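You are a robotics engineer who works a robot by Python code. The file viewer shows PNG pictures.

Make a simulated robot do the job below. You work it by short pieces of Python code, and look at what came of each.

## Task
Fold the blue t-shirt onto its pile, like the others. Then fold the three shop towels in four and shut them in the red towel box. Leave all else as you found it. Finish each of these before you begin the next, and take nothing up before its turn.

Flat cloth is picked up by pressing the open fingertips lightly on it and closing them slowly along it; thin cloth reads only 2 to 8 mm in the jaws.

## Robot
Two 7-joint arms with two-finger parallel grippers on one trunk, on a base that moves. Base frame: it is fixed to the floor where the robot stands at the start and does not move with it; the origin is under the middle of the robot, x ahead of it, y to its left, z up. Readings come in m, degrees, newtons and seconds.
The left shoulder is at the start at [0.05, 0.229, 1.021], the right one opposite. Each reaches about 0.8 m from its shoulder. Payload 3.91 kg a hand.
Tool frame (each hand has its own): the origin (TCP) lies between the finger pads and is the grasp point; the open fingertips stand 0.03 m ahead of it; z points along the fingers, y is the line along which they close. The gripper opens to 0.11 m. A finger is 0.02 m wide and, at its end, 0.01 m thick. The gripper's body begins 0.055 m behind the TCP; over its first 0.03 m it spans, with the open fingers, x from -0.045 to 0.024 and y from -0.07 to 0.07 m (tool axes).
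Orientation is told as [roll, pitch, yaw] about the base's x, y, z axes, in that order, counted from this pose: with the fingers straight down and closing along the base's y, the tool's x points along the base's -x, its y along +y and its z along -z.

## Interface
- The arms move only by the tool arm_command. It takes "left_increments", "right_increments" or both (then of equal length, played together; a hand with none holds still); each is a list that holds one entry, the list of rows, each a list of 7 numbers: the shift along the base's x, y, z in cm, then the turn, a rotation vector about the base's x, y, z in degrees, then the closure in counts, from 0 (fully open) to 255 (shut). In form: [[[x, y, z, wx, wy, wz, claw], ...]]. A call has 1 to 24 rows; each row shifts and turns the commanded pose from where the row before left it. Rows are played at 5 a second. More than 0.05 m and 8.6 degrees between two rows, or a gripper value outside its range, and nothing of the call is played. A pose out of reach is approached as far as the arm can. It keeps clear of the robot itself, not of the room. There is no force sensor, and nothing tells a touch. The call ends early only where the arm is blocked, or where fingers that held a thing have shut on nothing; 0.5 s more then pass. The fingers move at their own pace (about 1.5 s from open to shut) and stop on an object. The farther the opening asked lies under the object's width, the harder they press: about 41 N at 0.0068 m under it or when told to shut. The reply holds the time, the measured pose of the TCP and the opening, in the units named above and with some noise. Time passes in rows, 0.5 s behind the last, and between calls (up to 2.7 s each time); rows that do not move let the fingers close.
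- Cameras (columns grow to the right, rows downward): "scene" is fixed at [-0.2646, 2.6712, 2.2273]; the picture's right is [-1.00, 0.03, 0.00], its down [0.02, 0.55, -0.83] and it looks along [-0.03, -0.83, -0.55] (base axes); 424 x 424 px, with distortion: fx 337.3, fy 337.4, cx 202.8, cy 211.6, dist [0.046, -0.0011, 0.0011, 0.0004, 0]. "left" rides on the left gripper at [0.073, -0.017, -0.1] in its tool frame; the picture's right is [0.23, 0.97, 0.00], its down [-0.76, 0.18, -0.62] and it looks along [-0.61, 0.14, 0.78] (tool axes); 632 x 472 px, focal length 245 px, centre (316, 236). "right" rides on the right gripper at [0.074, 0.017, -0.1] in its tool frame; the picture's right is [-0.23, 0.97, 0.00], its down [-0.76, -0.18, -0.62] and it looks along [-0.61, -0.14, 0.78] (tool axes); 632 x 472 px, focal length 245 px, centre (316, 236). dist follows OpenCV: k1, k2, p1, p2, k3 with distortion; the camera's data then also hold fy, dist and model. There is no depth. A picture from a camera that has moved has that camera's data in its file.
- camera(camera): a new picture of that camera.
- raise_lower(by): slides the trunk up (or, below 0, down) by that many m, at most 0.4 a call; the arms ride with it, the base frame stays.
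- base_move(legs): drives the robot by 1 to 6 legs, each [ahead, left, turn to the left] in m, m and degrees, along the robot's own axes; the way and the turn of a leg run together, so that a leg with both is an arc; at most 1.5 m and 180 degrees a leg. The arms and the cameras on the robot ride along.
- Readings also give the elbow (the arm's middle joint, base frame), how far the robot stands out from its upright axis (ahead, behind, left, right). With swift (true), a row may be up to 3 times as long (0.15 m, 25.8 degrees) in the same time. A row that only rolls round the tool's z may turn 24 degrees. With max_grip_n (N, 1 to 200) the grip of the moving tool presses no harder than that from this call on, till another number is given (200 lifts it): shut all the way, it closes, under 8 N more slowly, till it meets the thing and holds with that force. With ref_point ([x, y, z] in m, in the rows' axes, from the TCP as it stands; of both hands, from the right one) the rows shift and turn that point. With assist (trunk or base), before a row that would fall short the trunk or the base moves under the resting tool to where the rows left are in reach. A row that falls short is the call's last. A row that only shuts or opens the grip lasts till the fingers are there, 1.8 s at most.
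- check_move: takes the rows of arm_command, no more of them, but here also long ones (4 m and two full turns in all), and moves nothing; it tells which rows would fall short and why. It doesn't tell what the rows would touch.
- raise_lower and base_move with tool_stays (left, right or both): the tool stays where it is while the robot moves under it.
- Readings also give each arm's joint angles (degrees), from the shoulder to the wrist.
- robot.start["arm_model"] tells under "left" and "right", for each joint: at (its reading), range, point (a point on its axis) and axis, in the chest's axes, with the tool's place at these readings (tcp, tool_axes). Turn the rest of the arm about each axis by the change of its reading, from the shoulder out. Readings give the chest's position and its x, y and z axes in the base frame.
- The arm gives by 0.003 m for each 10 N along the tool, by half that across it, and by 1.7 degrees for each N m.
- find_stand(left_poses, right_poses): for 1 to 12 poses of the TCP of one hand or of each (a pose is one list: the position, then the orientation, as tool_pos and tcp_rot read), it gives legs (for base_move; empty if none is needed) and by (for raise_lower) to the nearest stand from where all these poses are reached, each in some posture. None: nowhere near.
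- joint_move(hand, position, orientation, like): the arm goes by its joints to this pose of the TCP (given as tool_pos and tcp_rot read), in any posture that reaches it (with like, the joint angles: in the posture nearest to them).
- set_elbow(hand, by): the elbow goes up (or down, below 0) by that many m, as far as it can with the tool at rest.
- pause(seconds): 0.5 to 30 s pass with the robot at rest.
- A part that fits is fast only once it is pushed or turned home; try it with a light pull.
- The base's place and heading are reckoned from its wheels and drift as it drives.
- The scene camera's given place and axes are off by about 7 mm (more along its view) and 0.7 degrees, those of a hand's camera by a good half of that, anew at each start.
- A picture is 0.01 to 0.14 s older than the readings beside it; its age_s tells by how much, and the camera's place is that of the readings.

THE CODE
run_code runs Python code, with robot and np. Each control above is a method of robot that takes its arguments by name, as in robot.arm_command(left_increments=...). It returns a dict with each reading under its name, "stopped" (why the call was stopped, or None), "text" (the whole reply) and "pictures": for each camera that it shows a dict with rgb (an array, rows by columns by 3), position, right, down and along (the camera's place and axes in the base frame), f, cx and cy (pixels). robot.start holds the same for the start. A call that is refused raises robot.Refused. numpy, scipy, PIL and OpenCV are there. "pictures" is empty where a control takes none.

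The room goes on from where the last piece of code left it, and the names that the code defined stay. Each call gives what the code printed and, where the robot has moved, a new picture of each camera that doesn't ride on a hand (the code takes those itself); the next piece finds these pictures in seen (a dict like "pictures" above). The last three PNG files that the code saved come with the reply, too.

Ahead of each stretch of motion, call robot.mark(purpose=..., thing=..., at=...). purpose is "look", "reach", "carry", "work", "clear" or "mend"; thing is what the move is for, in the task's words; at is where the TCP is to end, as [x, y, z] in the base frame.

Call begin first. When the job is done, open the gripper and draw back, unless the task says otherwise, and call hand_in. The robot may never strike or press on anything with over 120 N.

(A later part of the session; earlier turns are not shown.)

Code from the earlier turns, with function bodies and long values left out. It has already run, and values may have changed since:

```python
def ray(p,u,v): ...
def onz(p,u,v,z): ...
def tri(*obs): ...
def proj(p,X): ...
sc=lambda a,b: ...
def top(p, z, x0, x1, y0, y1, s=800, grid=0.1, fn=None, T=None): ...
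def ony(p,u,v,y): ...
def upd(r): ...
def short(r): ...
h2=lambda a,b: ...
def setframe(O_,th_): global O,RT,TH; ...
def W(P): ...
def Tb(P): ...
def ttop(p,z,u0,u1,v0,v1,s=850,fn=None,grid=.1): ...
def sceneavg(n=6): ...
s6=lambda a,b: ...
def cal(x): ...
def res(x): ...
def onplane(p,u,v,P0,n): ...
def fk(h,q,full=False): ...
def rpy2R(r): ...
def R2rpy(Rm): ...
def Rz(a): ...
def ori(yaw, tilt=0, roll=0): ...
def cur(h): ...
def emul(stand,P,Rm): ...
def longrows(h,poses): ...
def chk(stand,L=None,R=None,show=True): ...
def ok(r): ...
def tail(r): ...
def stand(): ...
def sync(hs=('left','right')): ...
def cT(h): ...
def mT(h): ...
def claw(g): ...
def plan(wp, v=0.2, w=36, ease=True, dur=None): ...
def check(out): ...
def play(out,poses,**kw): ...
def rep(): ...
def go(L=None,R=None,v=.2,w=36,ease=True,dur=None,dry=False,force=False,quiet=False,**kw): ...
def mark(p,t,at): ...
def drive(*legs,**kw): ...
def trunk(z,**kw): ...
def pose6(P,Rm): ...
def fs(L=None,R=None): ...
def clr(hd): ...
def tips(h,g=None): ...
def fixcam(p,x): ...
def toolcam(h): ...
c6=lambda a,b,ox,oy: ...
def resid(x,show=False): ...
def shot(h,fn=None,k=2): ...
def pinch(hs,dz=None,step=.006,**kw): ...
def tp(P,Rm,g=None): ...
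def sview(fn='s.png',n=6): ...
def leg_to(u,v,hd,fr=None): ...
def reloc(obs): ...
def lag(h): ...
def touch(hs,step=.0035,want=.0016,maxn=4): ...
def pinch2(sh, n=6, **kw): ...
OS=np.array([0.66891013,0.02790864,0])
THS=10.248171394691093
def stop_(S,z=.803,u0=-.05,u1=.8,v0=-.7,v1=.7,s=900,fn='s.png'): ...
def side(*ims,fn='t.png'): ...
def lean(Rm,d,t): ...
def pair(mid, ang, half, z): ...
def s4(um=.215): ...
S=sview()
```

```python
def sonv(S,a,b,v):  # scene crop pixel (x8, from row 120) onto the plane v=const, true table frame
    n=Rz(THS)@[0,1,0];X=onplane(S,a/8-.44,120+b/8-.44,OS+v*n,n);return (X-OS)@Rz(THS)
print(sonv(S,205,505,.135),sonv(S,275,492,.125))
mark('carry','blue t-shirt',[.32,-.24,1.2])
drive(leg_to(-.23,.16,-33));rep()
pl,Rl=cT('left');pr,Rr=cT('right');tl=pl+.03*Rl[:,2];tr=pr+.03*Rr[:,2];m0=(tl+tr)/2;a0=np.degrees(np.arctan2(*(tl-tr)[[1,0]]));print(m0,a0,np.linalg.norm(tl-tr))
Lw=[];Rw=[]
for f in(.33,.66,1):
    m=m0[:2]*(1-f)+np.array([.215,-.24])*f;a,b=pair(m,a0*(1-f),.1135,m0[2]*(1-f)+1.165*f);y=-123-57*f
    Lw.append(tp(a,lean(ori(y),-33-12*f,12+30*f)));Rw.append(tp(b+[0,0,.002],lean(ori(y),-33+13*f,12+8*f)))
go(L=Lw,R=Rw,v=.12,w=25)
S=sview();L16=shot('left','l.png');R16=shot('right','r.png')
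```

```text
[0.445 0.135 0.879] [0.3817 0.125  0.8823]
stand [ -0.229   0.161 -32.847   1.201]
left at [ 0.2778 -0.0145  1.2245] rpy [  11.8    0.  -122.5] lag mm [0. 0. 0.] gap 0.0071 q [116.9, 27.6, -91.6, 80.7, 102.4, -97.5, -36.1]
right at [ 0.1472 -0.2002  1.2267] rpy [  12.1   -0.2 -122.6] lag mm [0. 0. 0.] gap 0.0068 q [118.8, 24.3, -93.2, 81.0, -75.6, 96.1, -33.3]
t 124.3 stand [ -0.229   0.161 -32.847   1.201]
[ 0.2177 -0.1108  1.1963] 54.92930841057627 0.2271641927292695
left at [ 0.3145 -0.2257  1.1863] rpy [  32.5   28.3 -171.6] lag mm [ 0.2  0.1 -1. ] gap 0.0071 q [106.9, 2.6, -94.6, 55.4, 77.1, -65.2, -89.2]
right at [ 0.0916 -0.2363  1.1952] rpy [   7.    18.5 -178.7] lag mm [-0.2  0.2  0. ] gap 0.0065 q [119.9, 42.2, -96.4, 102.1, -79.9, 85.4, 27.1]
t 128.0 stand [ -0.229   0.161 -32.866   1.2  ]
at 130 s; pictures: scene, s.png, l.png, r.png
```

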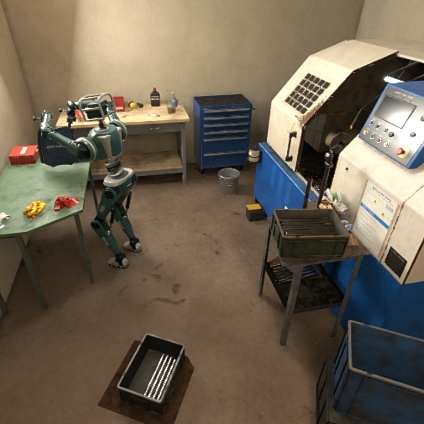

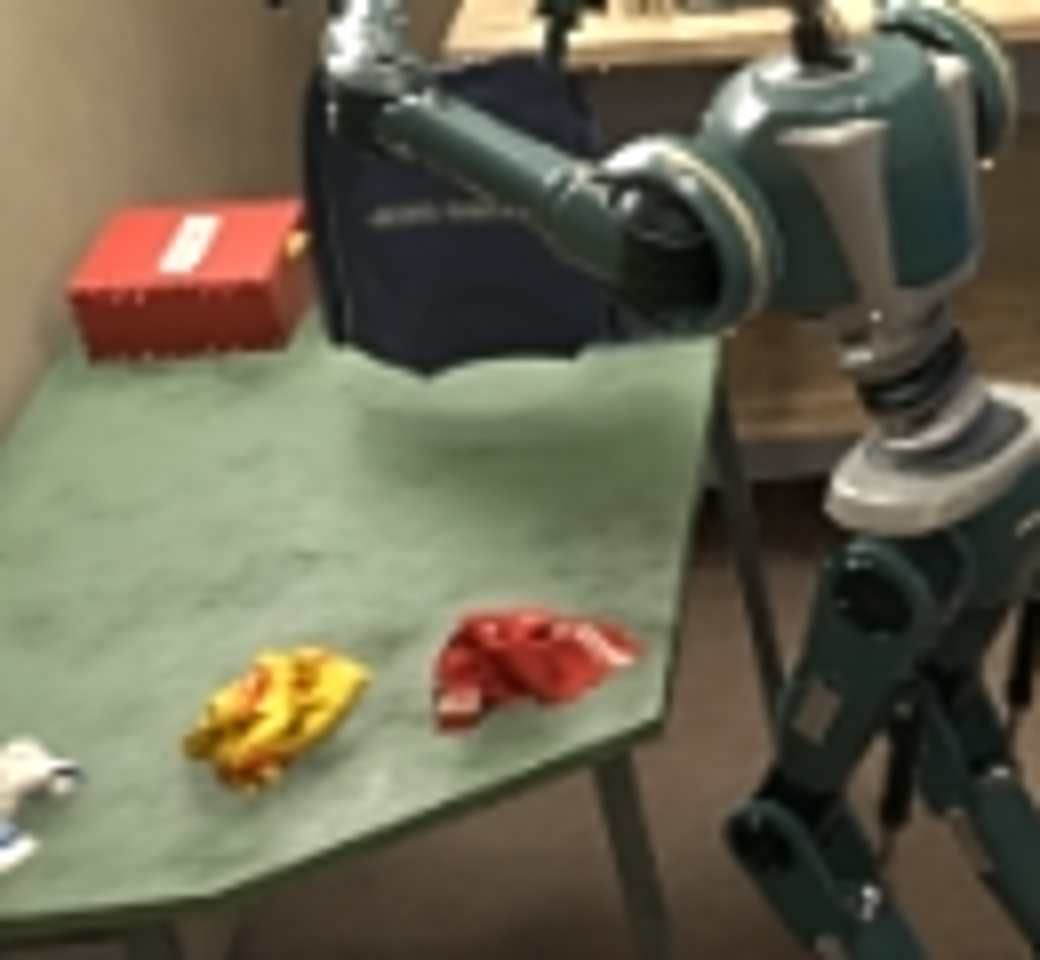

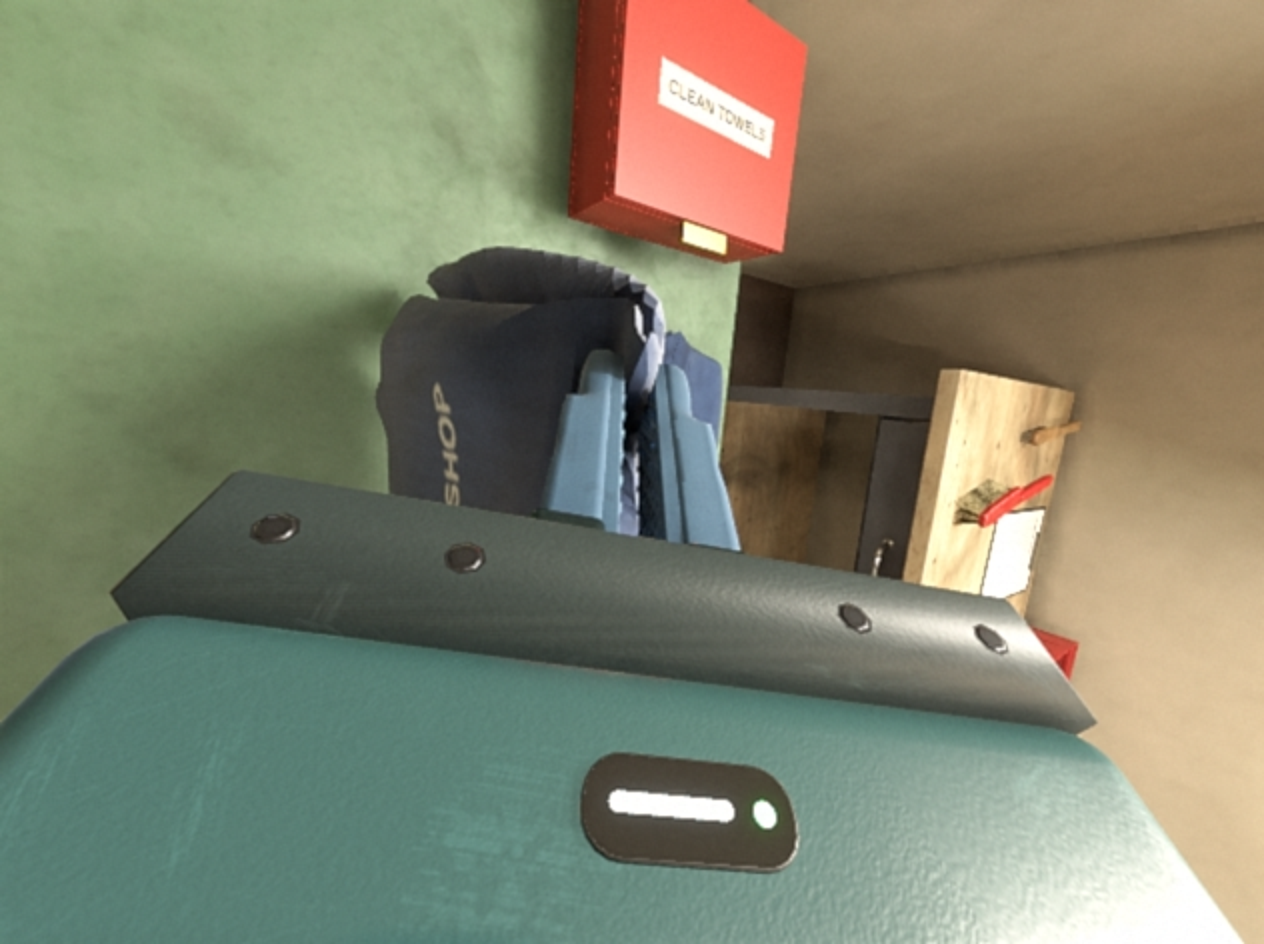

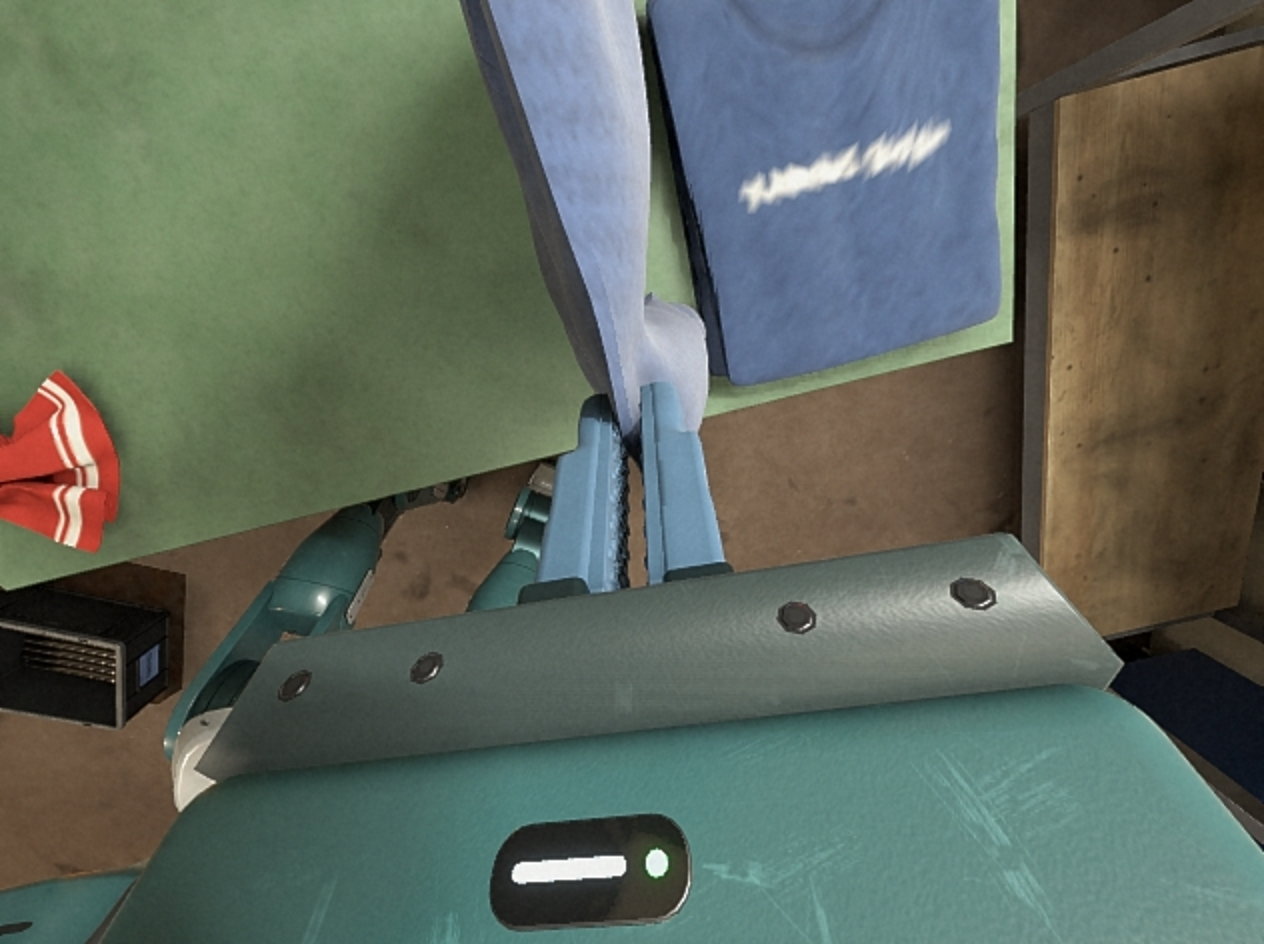

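```python
print(sonv(S,425,378,-.22),sonv(S,577,358,-.22),sonv(S,340,345,-.23))
def lay4(vend):
    Lw=[];Rw=[]
    for v,z,tl,dl,tr,dr in((-.215,1.13,40,-42,18,-15),(-.15,1.10,36,-38,15,0),(-.01,.975,22,-25,8,25),(vend,.826,8,-10,5,40)):
        a,b=pair((.215,v),0,.1135,z)
        Lw.append(tp(a,lean(ori(-180),dl,tl)));Rw.append(tp(b+[0,0,.003],lean(ori(-180),dr,tr)))
    return Lw,Rw
for ve in(.16,.145,.13):
    Lw,Rw=lay4(ve)
    if go(L=Lw,R=Rw,v=.14,dry=True): break
print(ve)
mark('carry','blue t-shirt',[.32,ve,.856])
go(L=Lw,R=Rw,v=.14)
S=sview();L17=shot('left','l.png');R17=shot('right','r.png')
```

```text
[ 0.302  -0.22    0.8347] [ 0.1383 -0.22    0.8459] [ 0.382  -0.23    0.8772]
0.16
left at [0.3246 0.1607 0.8563] rpy [   1.3    7.8 -179.9] lag mm [ 0.3 -0.1  0.6] gap 0.0068 q [88.9, 54.0, -117.4, 99.4, 75.6, -59.9, -96.0]
right at [0.099  0.1588 0.859 ] rpy [ -3.2   4.1 179.7] lag mm [-0.5  0.4  0.1] gap 0.0065 q [84.0, -18.9, -113.5, 86.4, -98.1, 64.1, 76.1]
t 134.4 stand [ -0.229   0.161 -32.866   1.199]
at 135 s; pictures: scene, s.png, l.png, r.png
```

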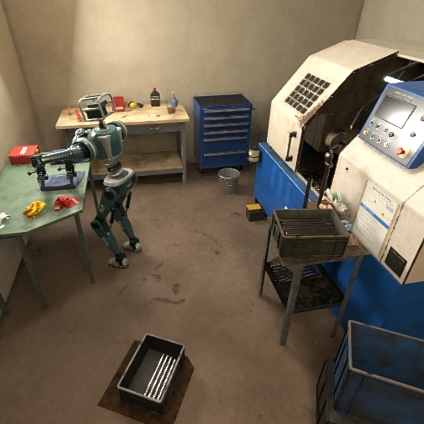

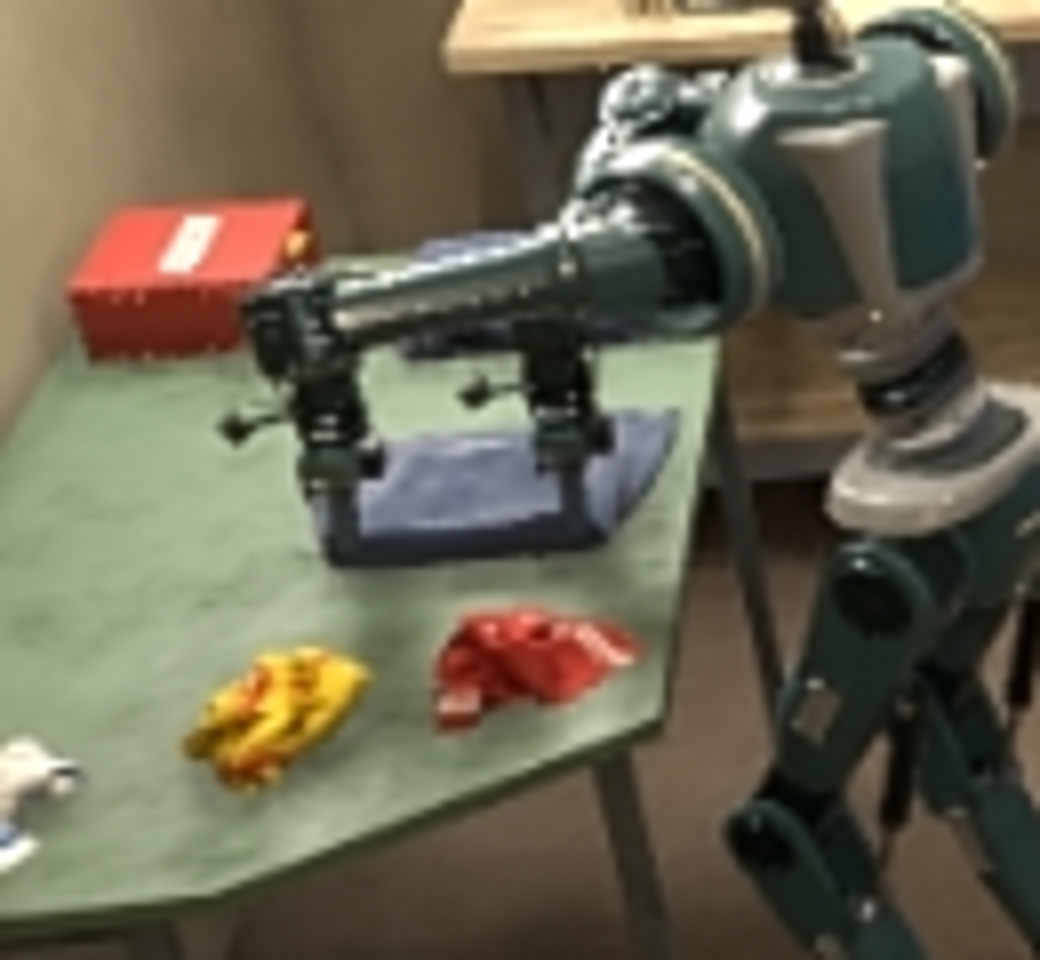

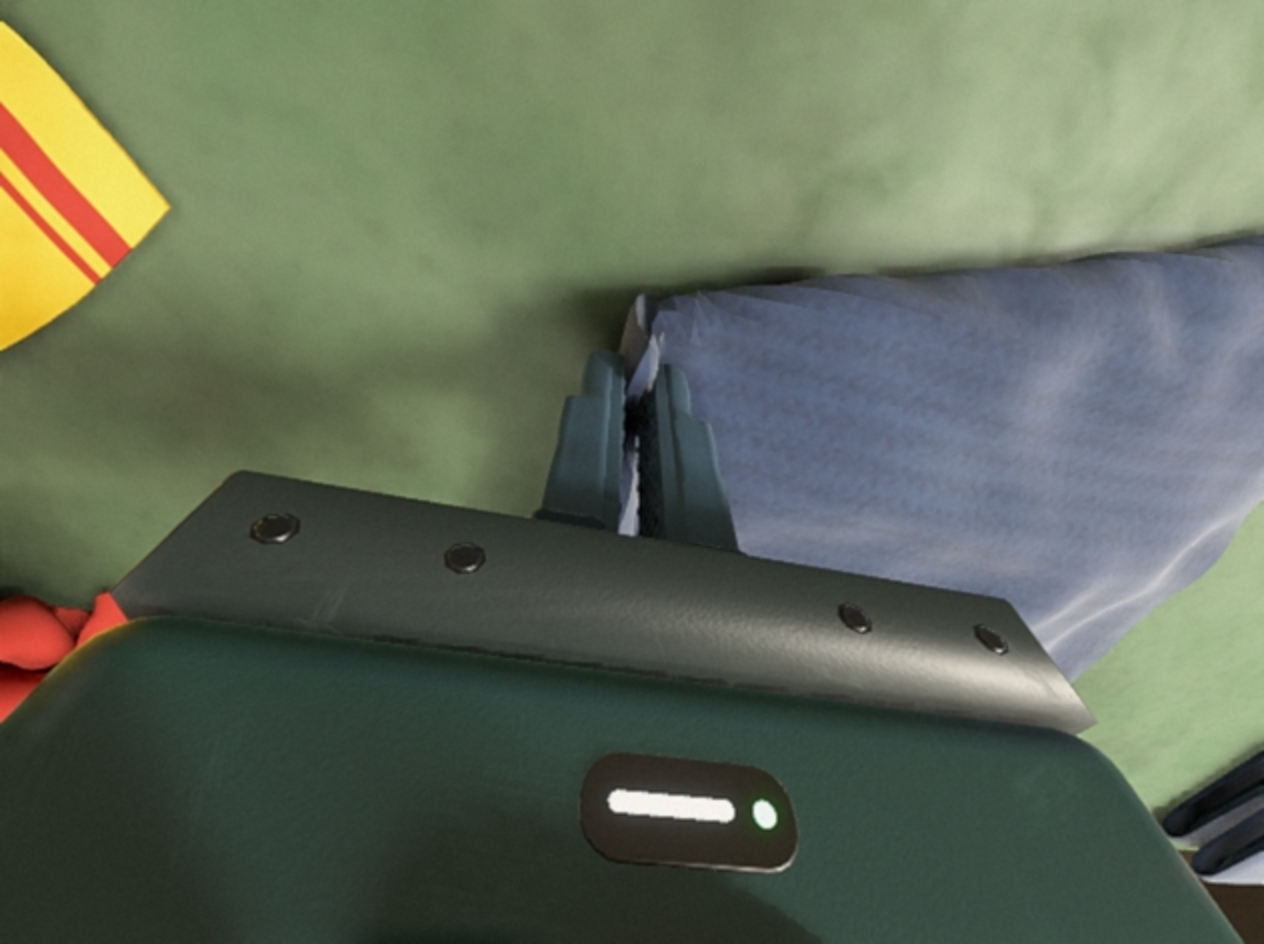

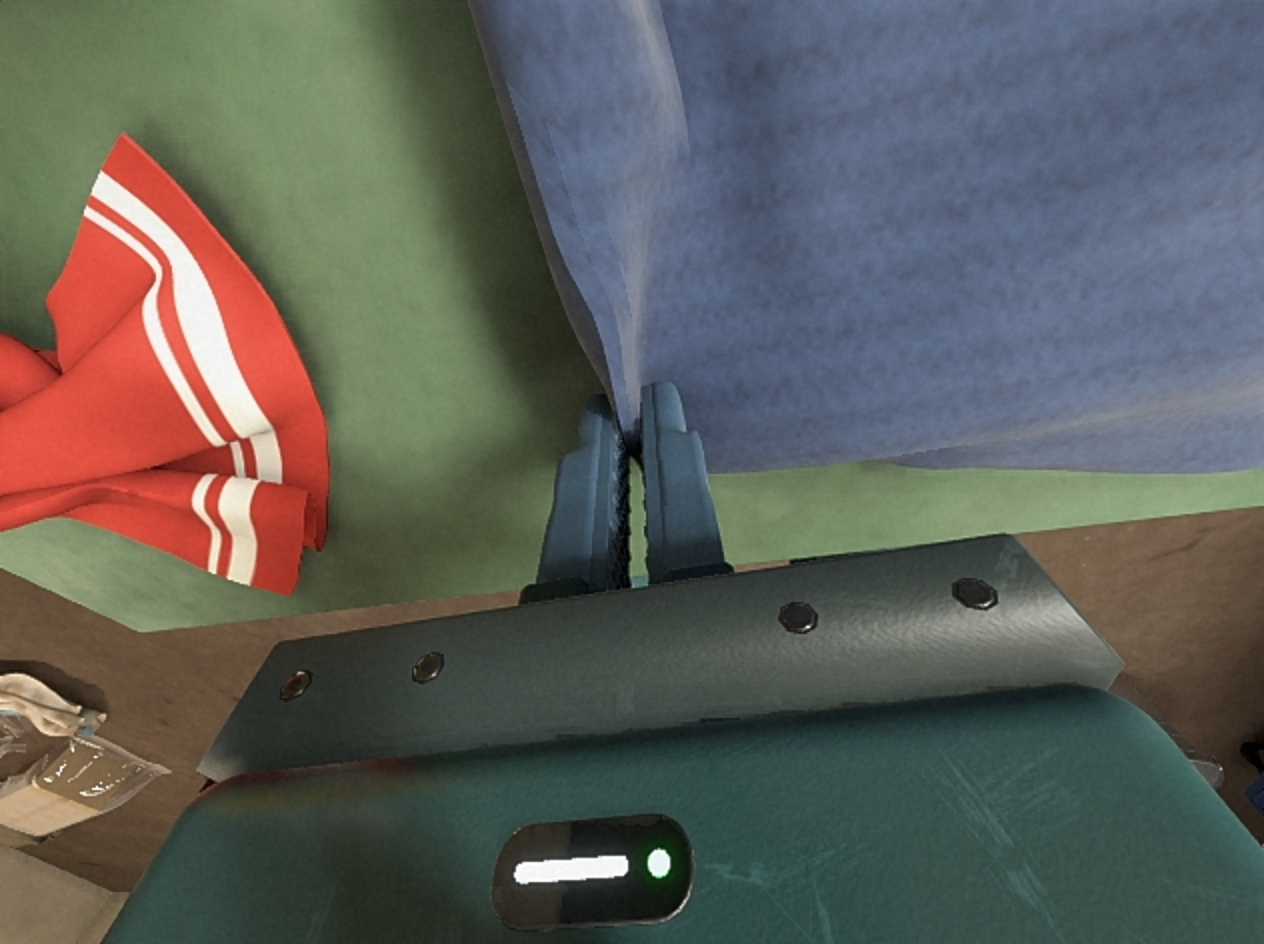

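```python
mark('clear','blue t-shirt',[.33,.10,1.08])
pl,Rl=cT('left');pr,Rr=cT('right')
go(L=[(pl+[0,.002,-.01],Rl,.01),(pl+[0,.008,-.01],Rl,.04),(pl+[0,.012,.05],ori(-170),.046),([.33,.11,1.08],ori(-80),.046)],
   R=[(pr+[0,.002,-.01],Rr,.01),(pr+[0,.008,-.01],Rr,.04),(pr+[0,.005,.05],ori(-170),.046),([.12,-.05,1.08],ori(-80),.046)],v=[.05,.05,.15,.2],dur=[.3,.5,0,0],w=40)
L18=shot('left','l.png');R18=shot('right','r.png')
S=sceneavg();side(ttop(L18,.81,-.05,.5,-.35,.3,s=1000,grid=.05),stop_(S,z=.81,u0=-.05,u1=.5,v0=-.35,v1=.3,s=1000,fn=None))
```

```text
left at [0.33   0.1102 1.0801] rpy [ -0.2  -0.1 -80. ] lag mm [-0.   0.2  0.1] gap 0.0469 q [110.7, 47.7, -107.0, 91.5, 104.0, -88.3, -5.7]
right at [ 0.1192 -0.05    1.0805] rpy [  0.   -0.2 -80. ] lag mm [-0.8  0.   0.5] gap 0.0466 q [98.9, 13.7, -87.5, 96.5, -81.1, 93.7, -49.6]
t 138.8 stand [ -0.229   0.161 -32.86    1.201]
at 139 s; pictures: scene, l.png, r.png, t.png
```

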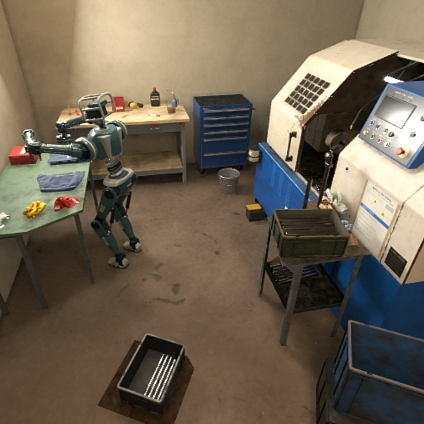

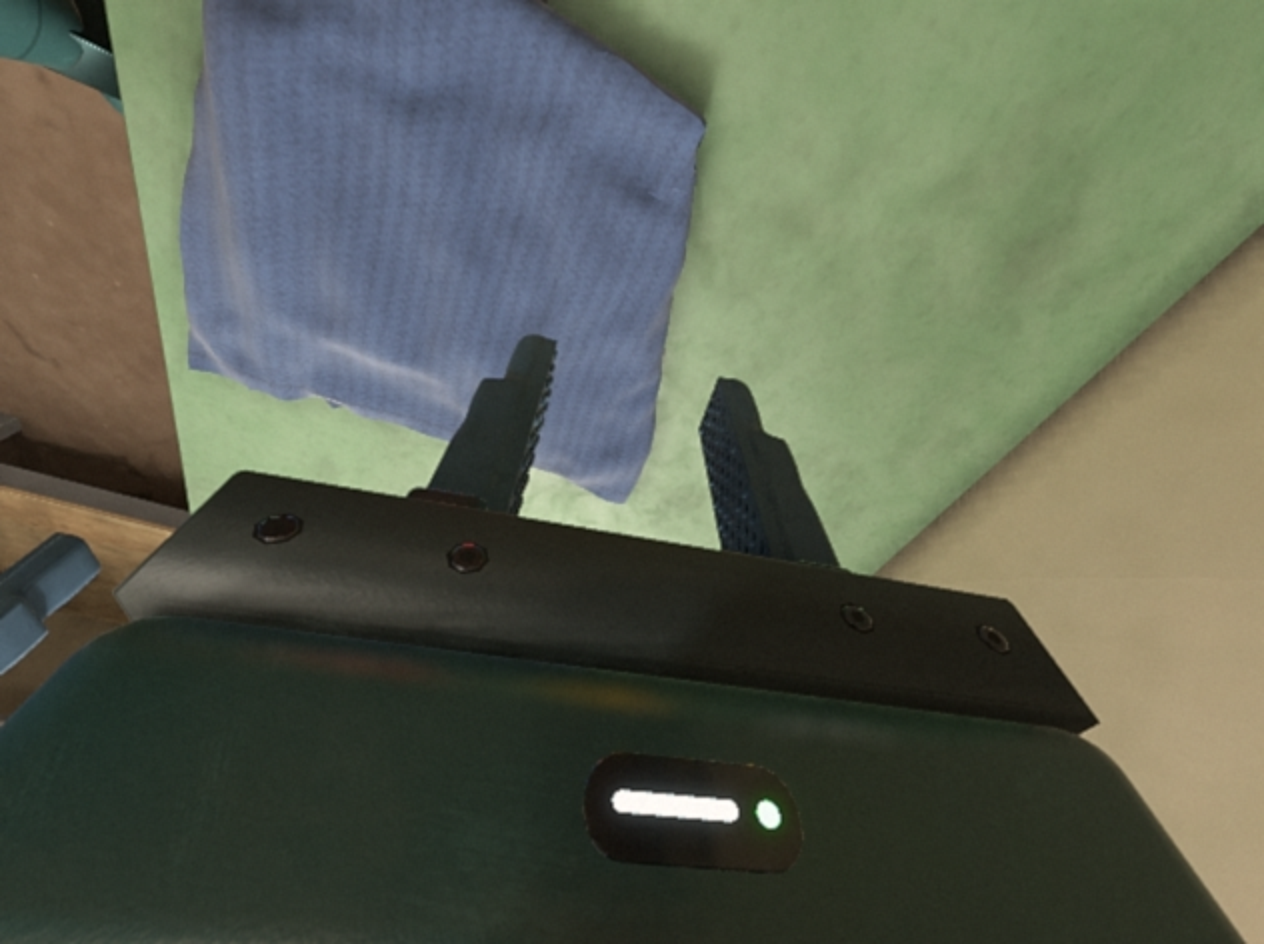

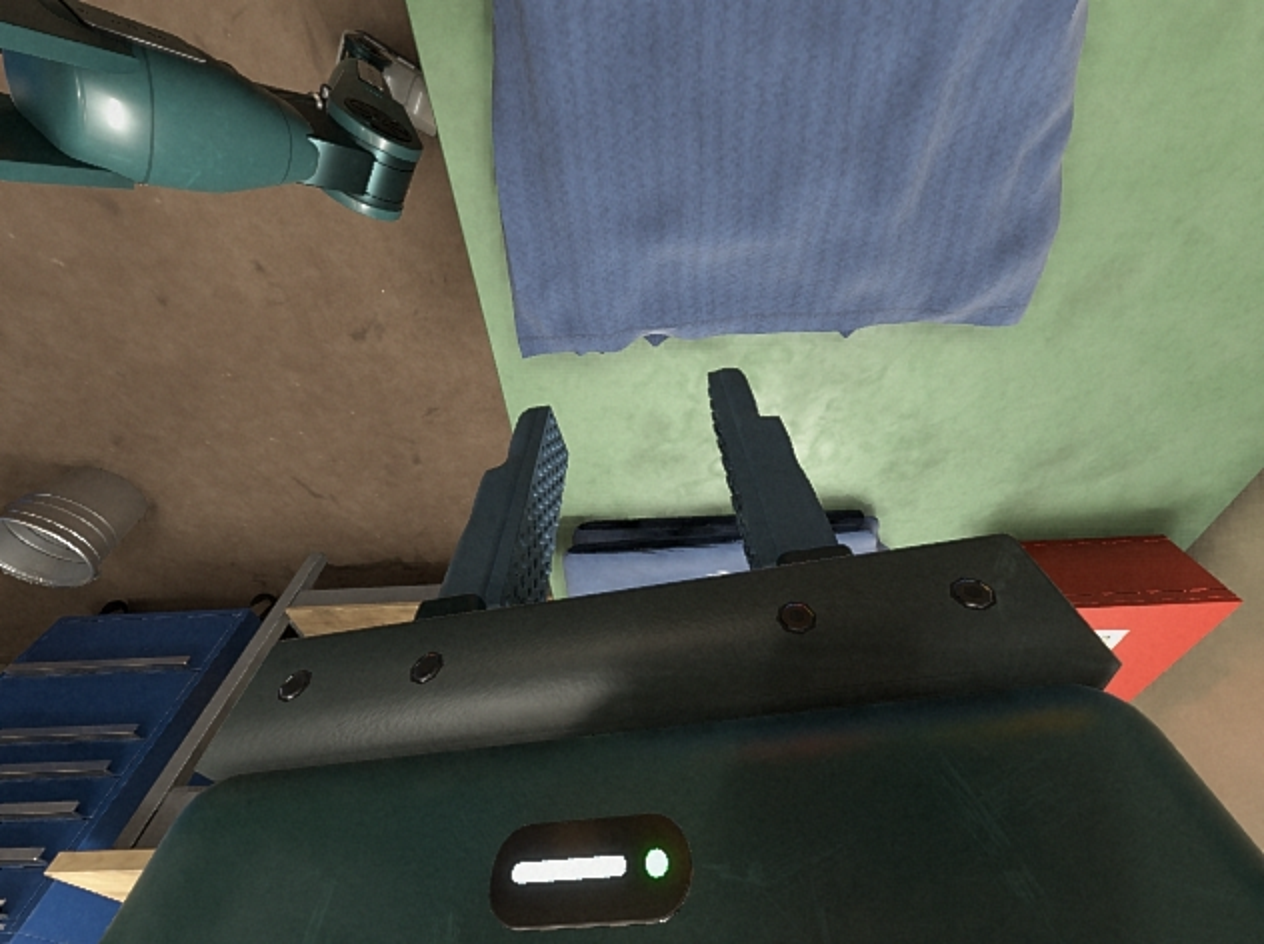

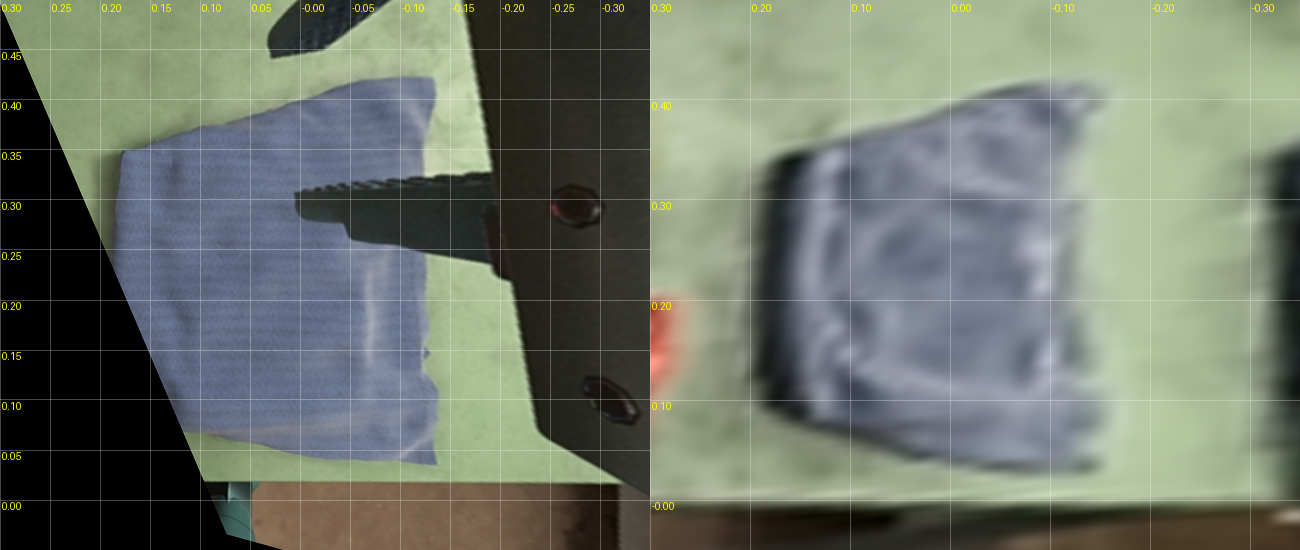

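```python
mark('reach','blue t-shirt',[.325,.165,.89])
drive(leg_to(-.23,.09,33));rep()
go(L=[([.09,.33,1.0],ori(-5),.046),([.11,.165,.89],ori(0),.046)],R=[([.24,.24,1.0],ori(-5),.046),([.325,.16,.89],ori(0),.046)])
L19=shot('left','l.png');R19=shot('right','r.png')
side(ttop(L19,.812,-.05,.3,-.1,.35,s=1500,grid=.05),ttop(R19,.812,.2,.55,-.1,.35,s=1500,grid=.05))
```

```text
stand [-0.229  0.091 34.35   1.2  ]
left at [0.0344 0.5864 1.0797] rpy [ -0.3  -0.2 -13. ] lag mm [0. 0. 0.] gap 0.0469 q [110.7, 47.8, -107.0, 91.6, 104.0, -88.2, -5.8]
right at [0.1006 0.33   1.0801] rpy [  0.   -0.2 -12.7] lag mm [0. 0. 0.] gap 0.0466 q [98.8, 13.7, -87.5, 96.5, -81.1, 93.7, -49.6]
t 142.0 stand [-0.229  0.091 34.35   1.2  ]
left at [0.1104 0.164  0.8902] rpy [-0.1  0.2 -0.1] lag mm [ 0.4 -1.   0.2] gap 0.0469 q [90.8, -12.2, -112.8, 87.9, 92.0, -67.0, 65.1]
right at [0.3248 0.1588 0.8901] rpy [ 0.2  0.2 -0. ] lag mm [-0.2 -1.2  0.1] gap 0.0466 q [79.9, 46.9, -97.2, 89.1, -96.6, 75.3, -102.2]
t 145.0 stand [-0.229  0.09  34.305  1.2  ]
at 145 s; pictures: scene, l.png, r.png, t.png
```

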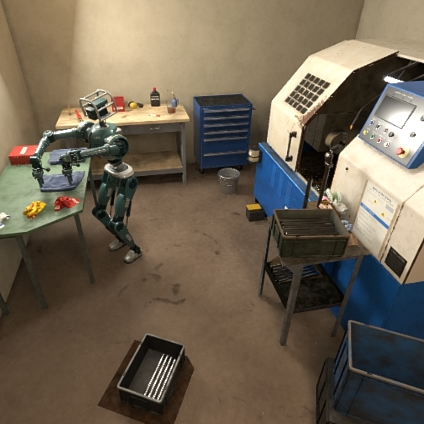

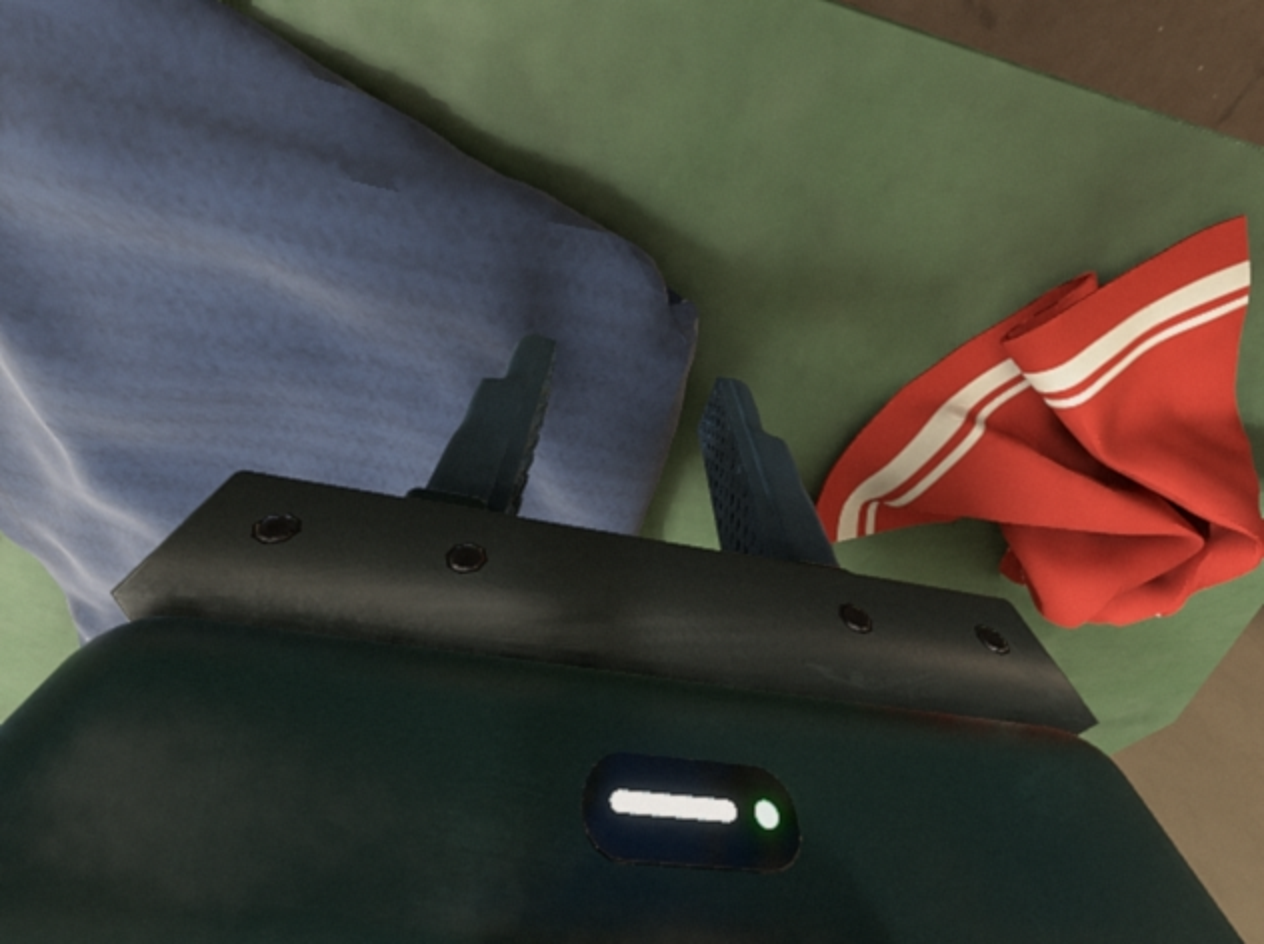

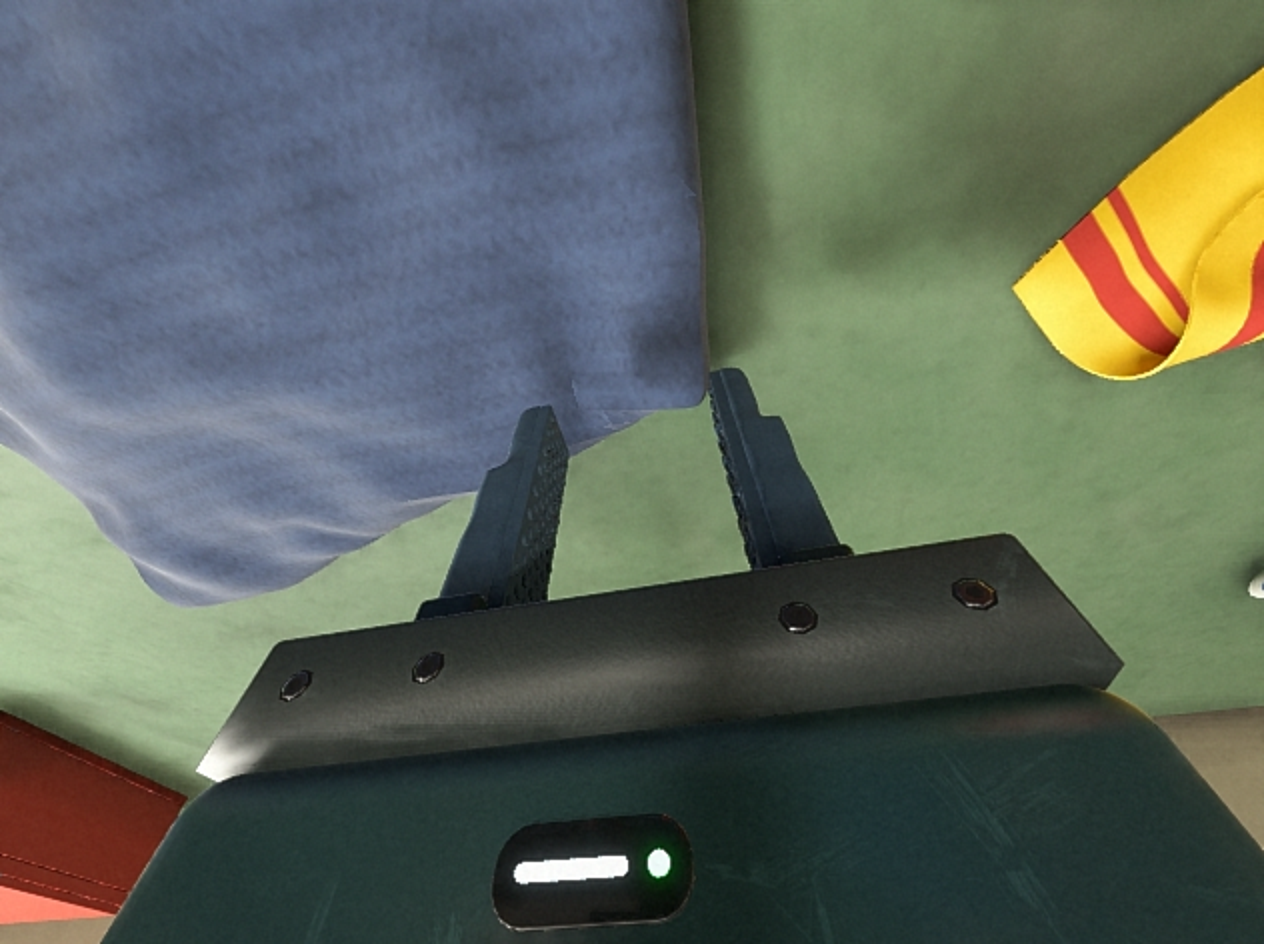

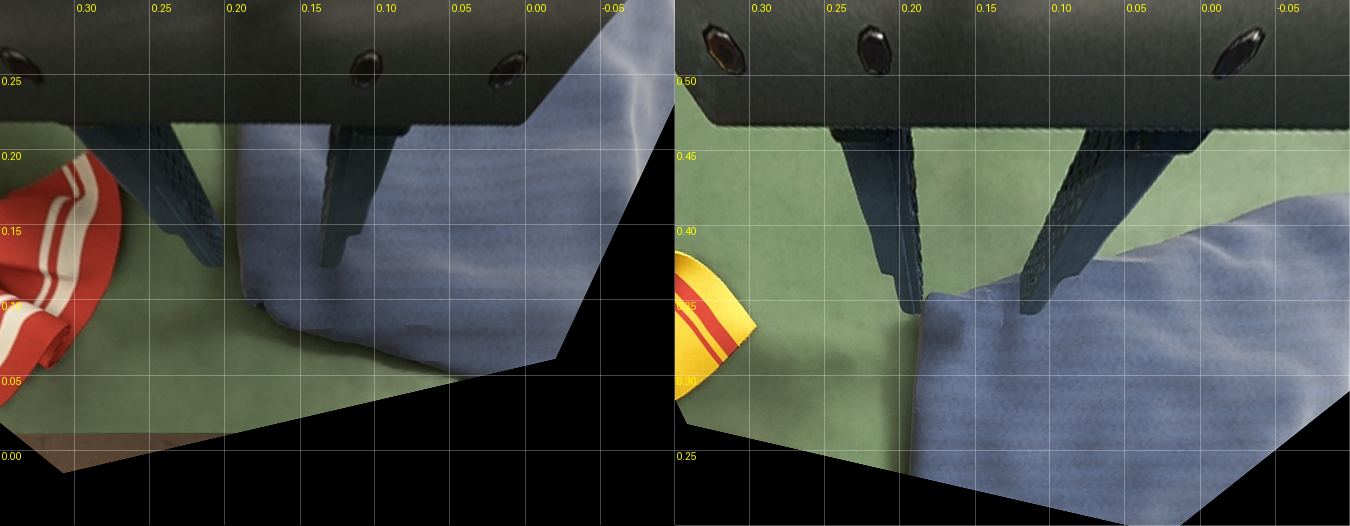

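```python
go(L=[([.112,.169,.835],ori(0),.046)],R=[([.329,.166,.837],ori(0),.046)],v=.07,quiet=True)
touch(['left','right'])
mark('carry','blue t-shirt',[.112,.159,.834])
pinch2({'left':[0,-.010,0],'right':[0,-.010,0]},n=6)
L19=shot('left','l.png');R19=shot('right','r.png')
```

```text
{'left': (np.float64(0.8366), np.float64(1.6)), 'right': (np.float64(0.8403), np.float64(3.3))}
left at [0.1119 0.1589 0.8368] rpy [ 0.2 -0.2 -0. ] lag mm [-0.1 -0.1  1.8] gap 0.0071 q [84.0, -14.9, -117.3, 82.1, 87.2, -63.9, 64.7]
right at [0.3289 0.1582 0.8412] rpy [ 0.5 -0.2 -0.1] lag mm [-0.1  2.2  4.2] gap 0.0075 q [74.8, 44.6, -98.4, 84.0, -99.3, 69.6, -103.8]
t 148.4 stand [-0.23   0.091 34.309  1.2  ]
at 150 s; pictures: scene, l.png, r.png
```

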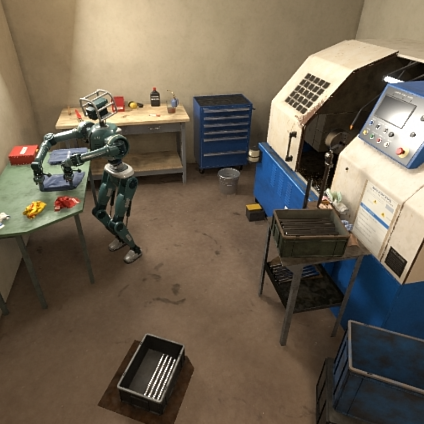

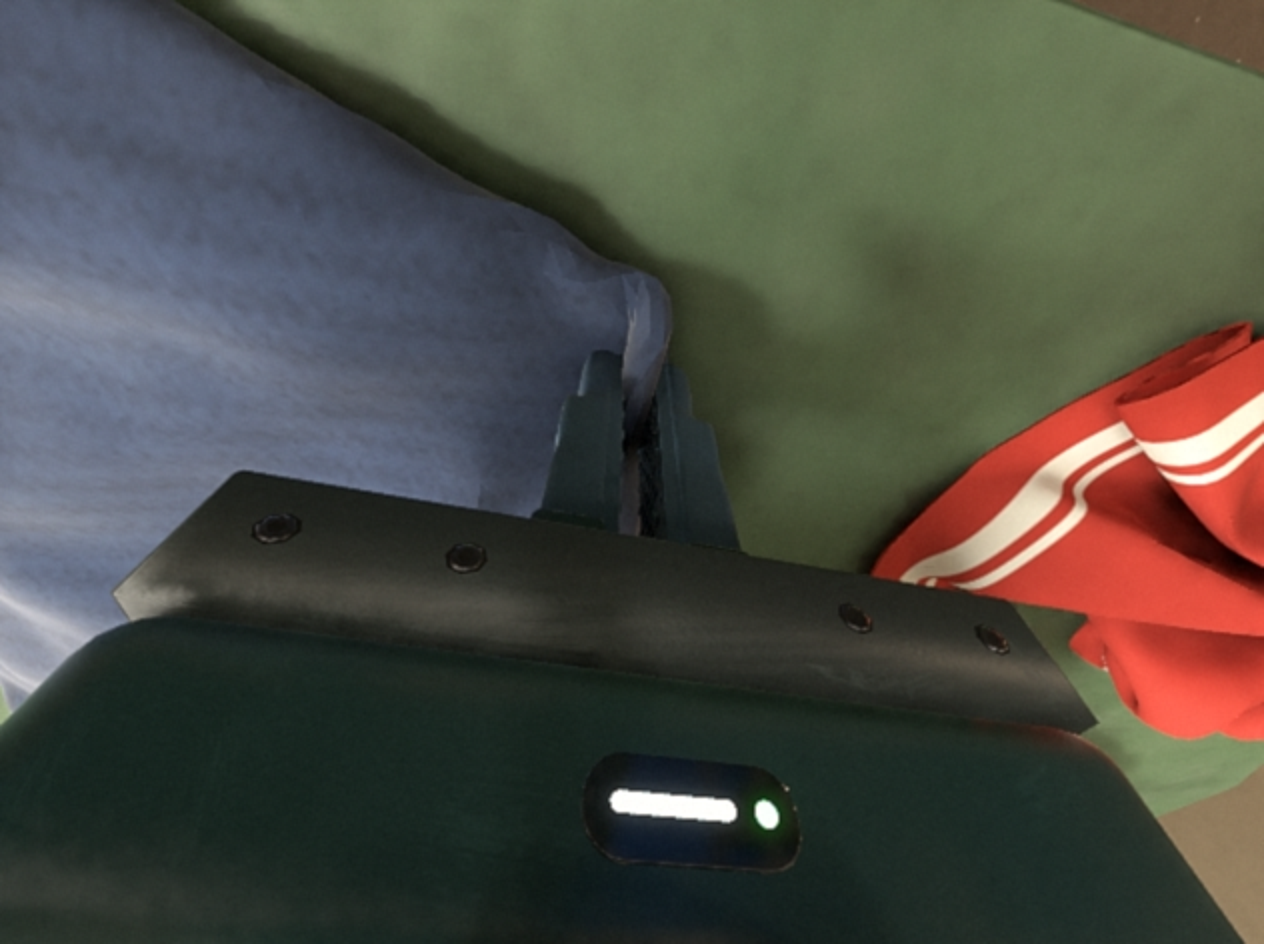

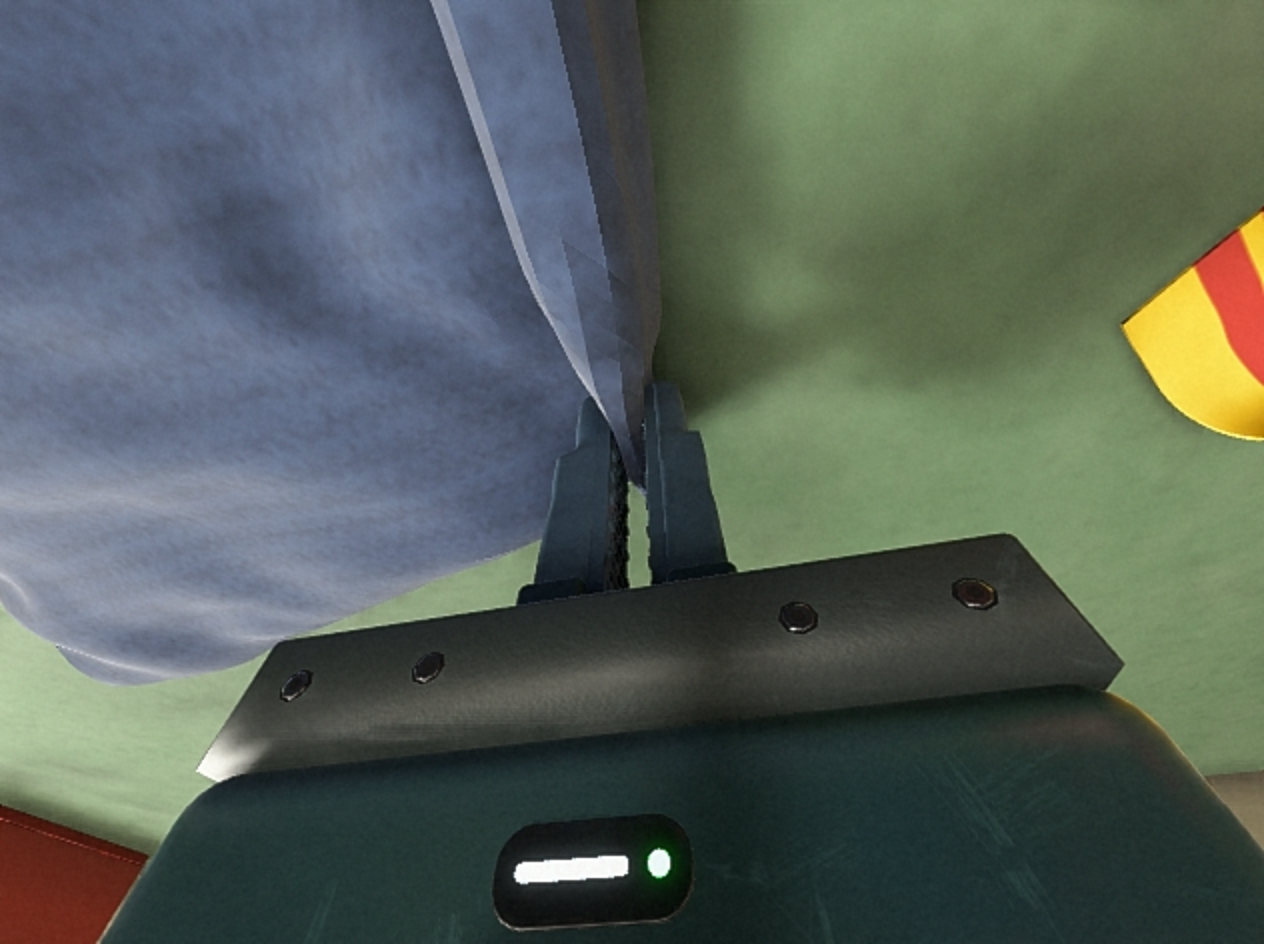

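```python
HF=.109
mark('carry','blue t-shirt',[.0,.03,1.22])
Lw=[];Rw=[]
for m,ang,z,t in(((.22,.145),180,.90,0),((.21,.13),172,1.08,8),((.20,.14),158,1.2,18)):
    a,b=pair(m,ang,HF,z);y=ang-180
    Lw.append(tp(a,lean(ori(y),20,t)));Rw.append(tp(b+[0,0,.003],lean(ori(y),40,t)))
go(L=Lw,R=Rw,v=.16,quiet=True)
drive(leg_to(-.31,-.03,0))
def tipsT():
    pl,Rl=cT('left');pr,Rr=cT('right');return pl+.03*Rl[:,2],pr+.03*Rr[:,2]
tl,tr=tipsT();m0=(tl+tr)/2;a0=np.degrees(np.arctan2(*(tl-tr)[[1,0]]));print(m0,a0)
Lw=[];Rw=[]
for f in(.5,1):
    m=m0[:2]*(1-f)+np.array([.04,-.075])*f;ang=a0*(1-f)+90*f;a,b=pair(m,ang,HF,1.2*(1-f)+1.18*f)
    Lw.append(tp(a,lean(ori(ang-180),0,15)));Rw.append(tp(b+[0,0,.003],lean(ori(ang-180),0,15)))
go(L=Lw,R=Rw,v=.14,w=25)
S=sview();L20=shot('left','l.png');R20=shot('right','r.png')
```

```text
stand [-0.311 -0.03   0.444  1.2  ]
[ 0.0726 -0.2282  1.2013] 124.09909136397447
left at [0.0312 0.0329 1.209 ] rpy [ 15.1   0.1 -90.1] lag mm [-1.1 -1.1  0. ] gap 0.0068 q [115.7, 27.5, -76.8, 117.0, 106.9, -101.5, 1.8]
right at [ 0.0319 -0.1839  1.2124] rpy [ 15.2  -0.4 -89.8] lag mm [-0.3  0.1  0.4] gap 0.0071 q [120.2, 46.5, -80.3, 124.2, -69.6, 101.2, -9.3]
t 159.1 stand [-0.312 -0.031  0.421  1.2  ]
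at 161 s; pictures: scene, s.png, l.png, r.png
```

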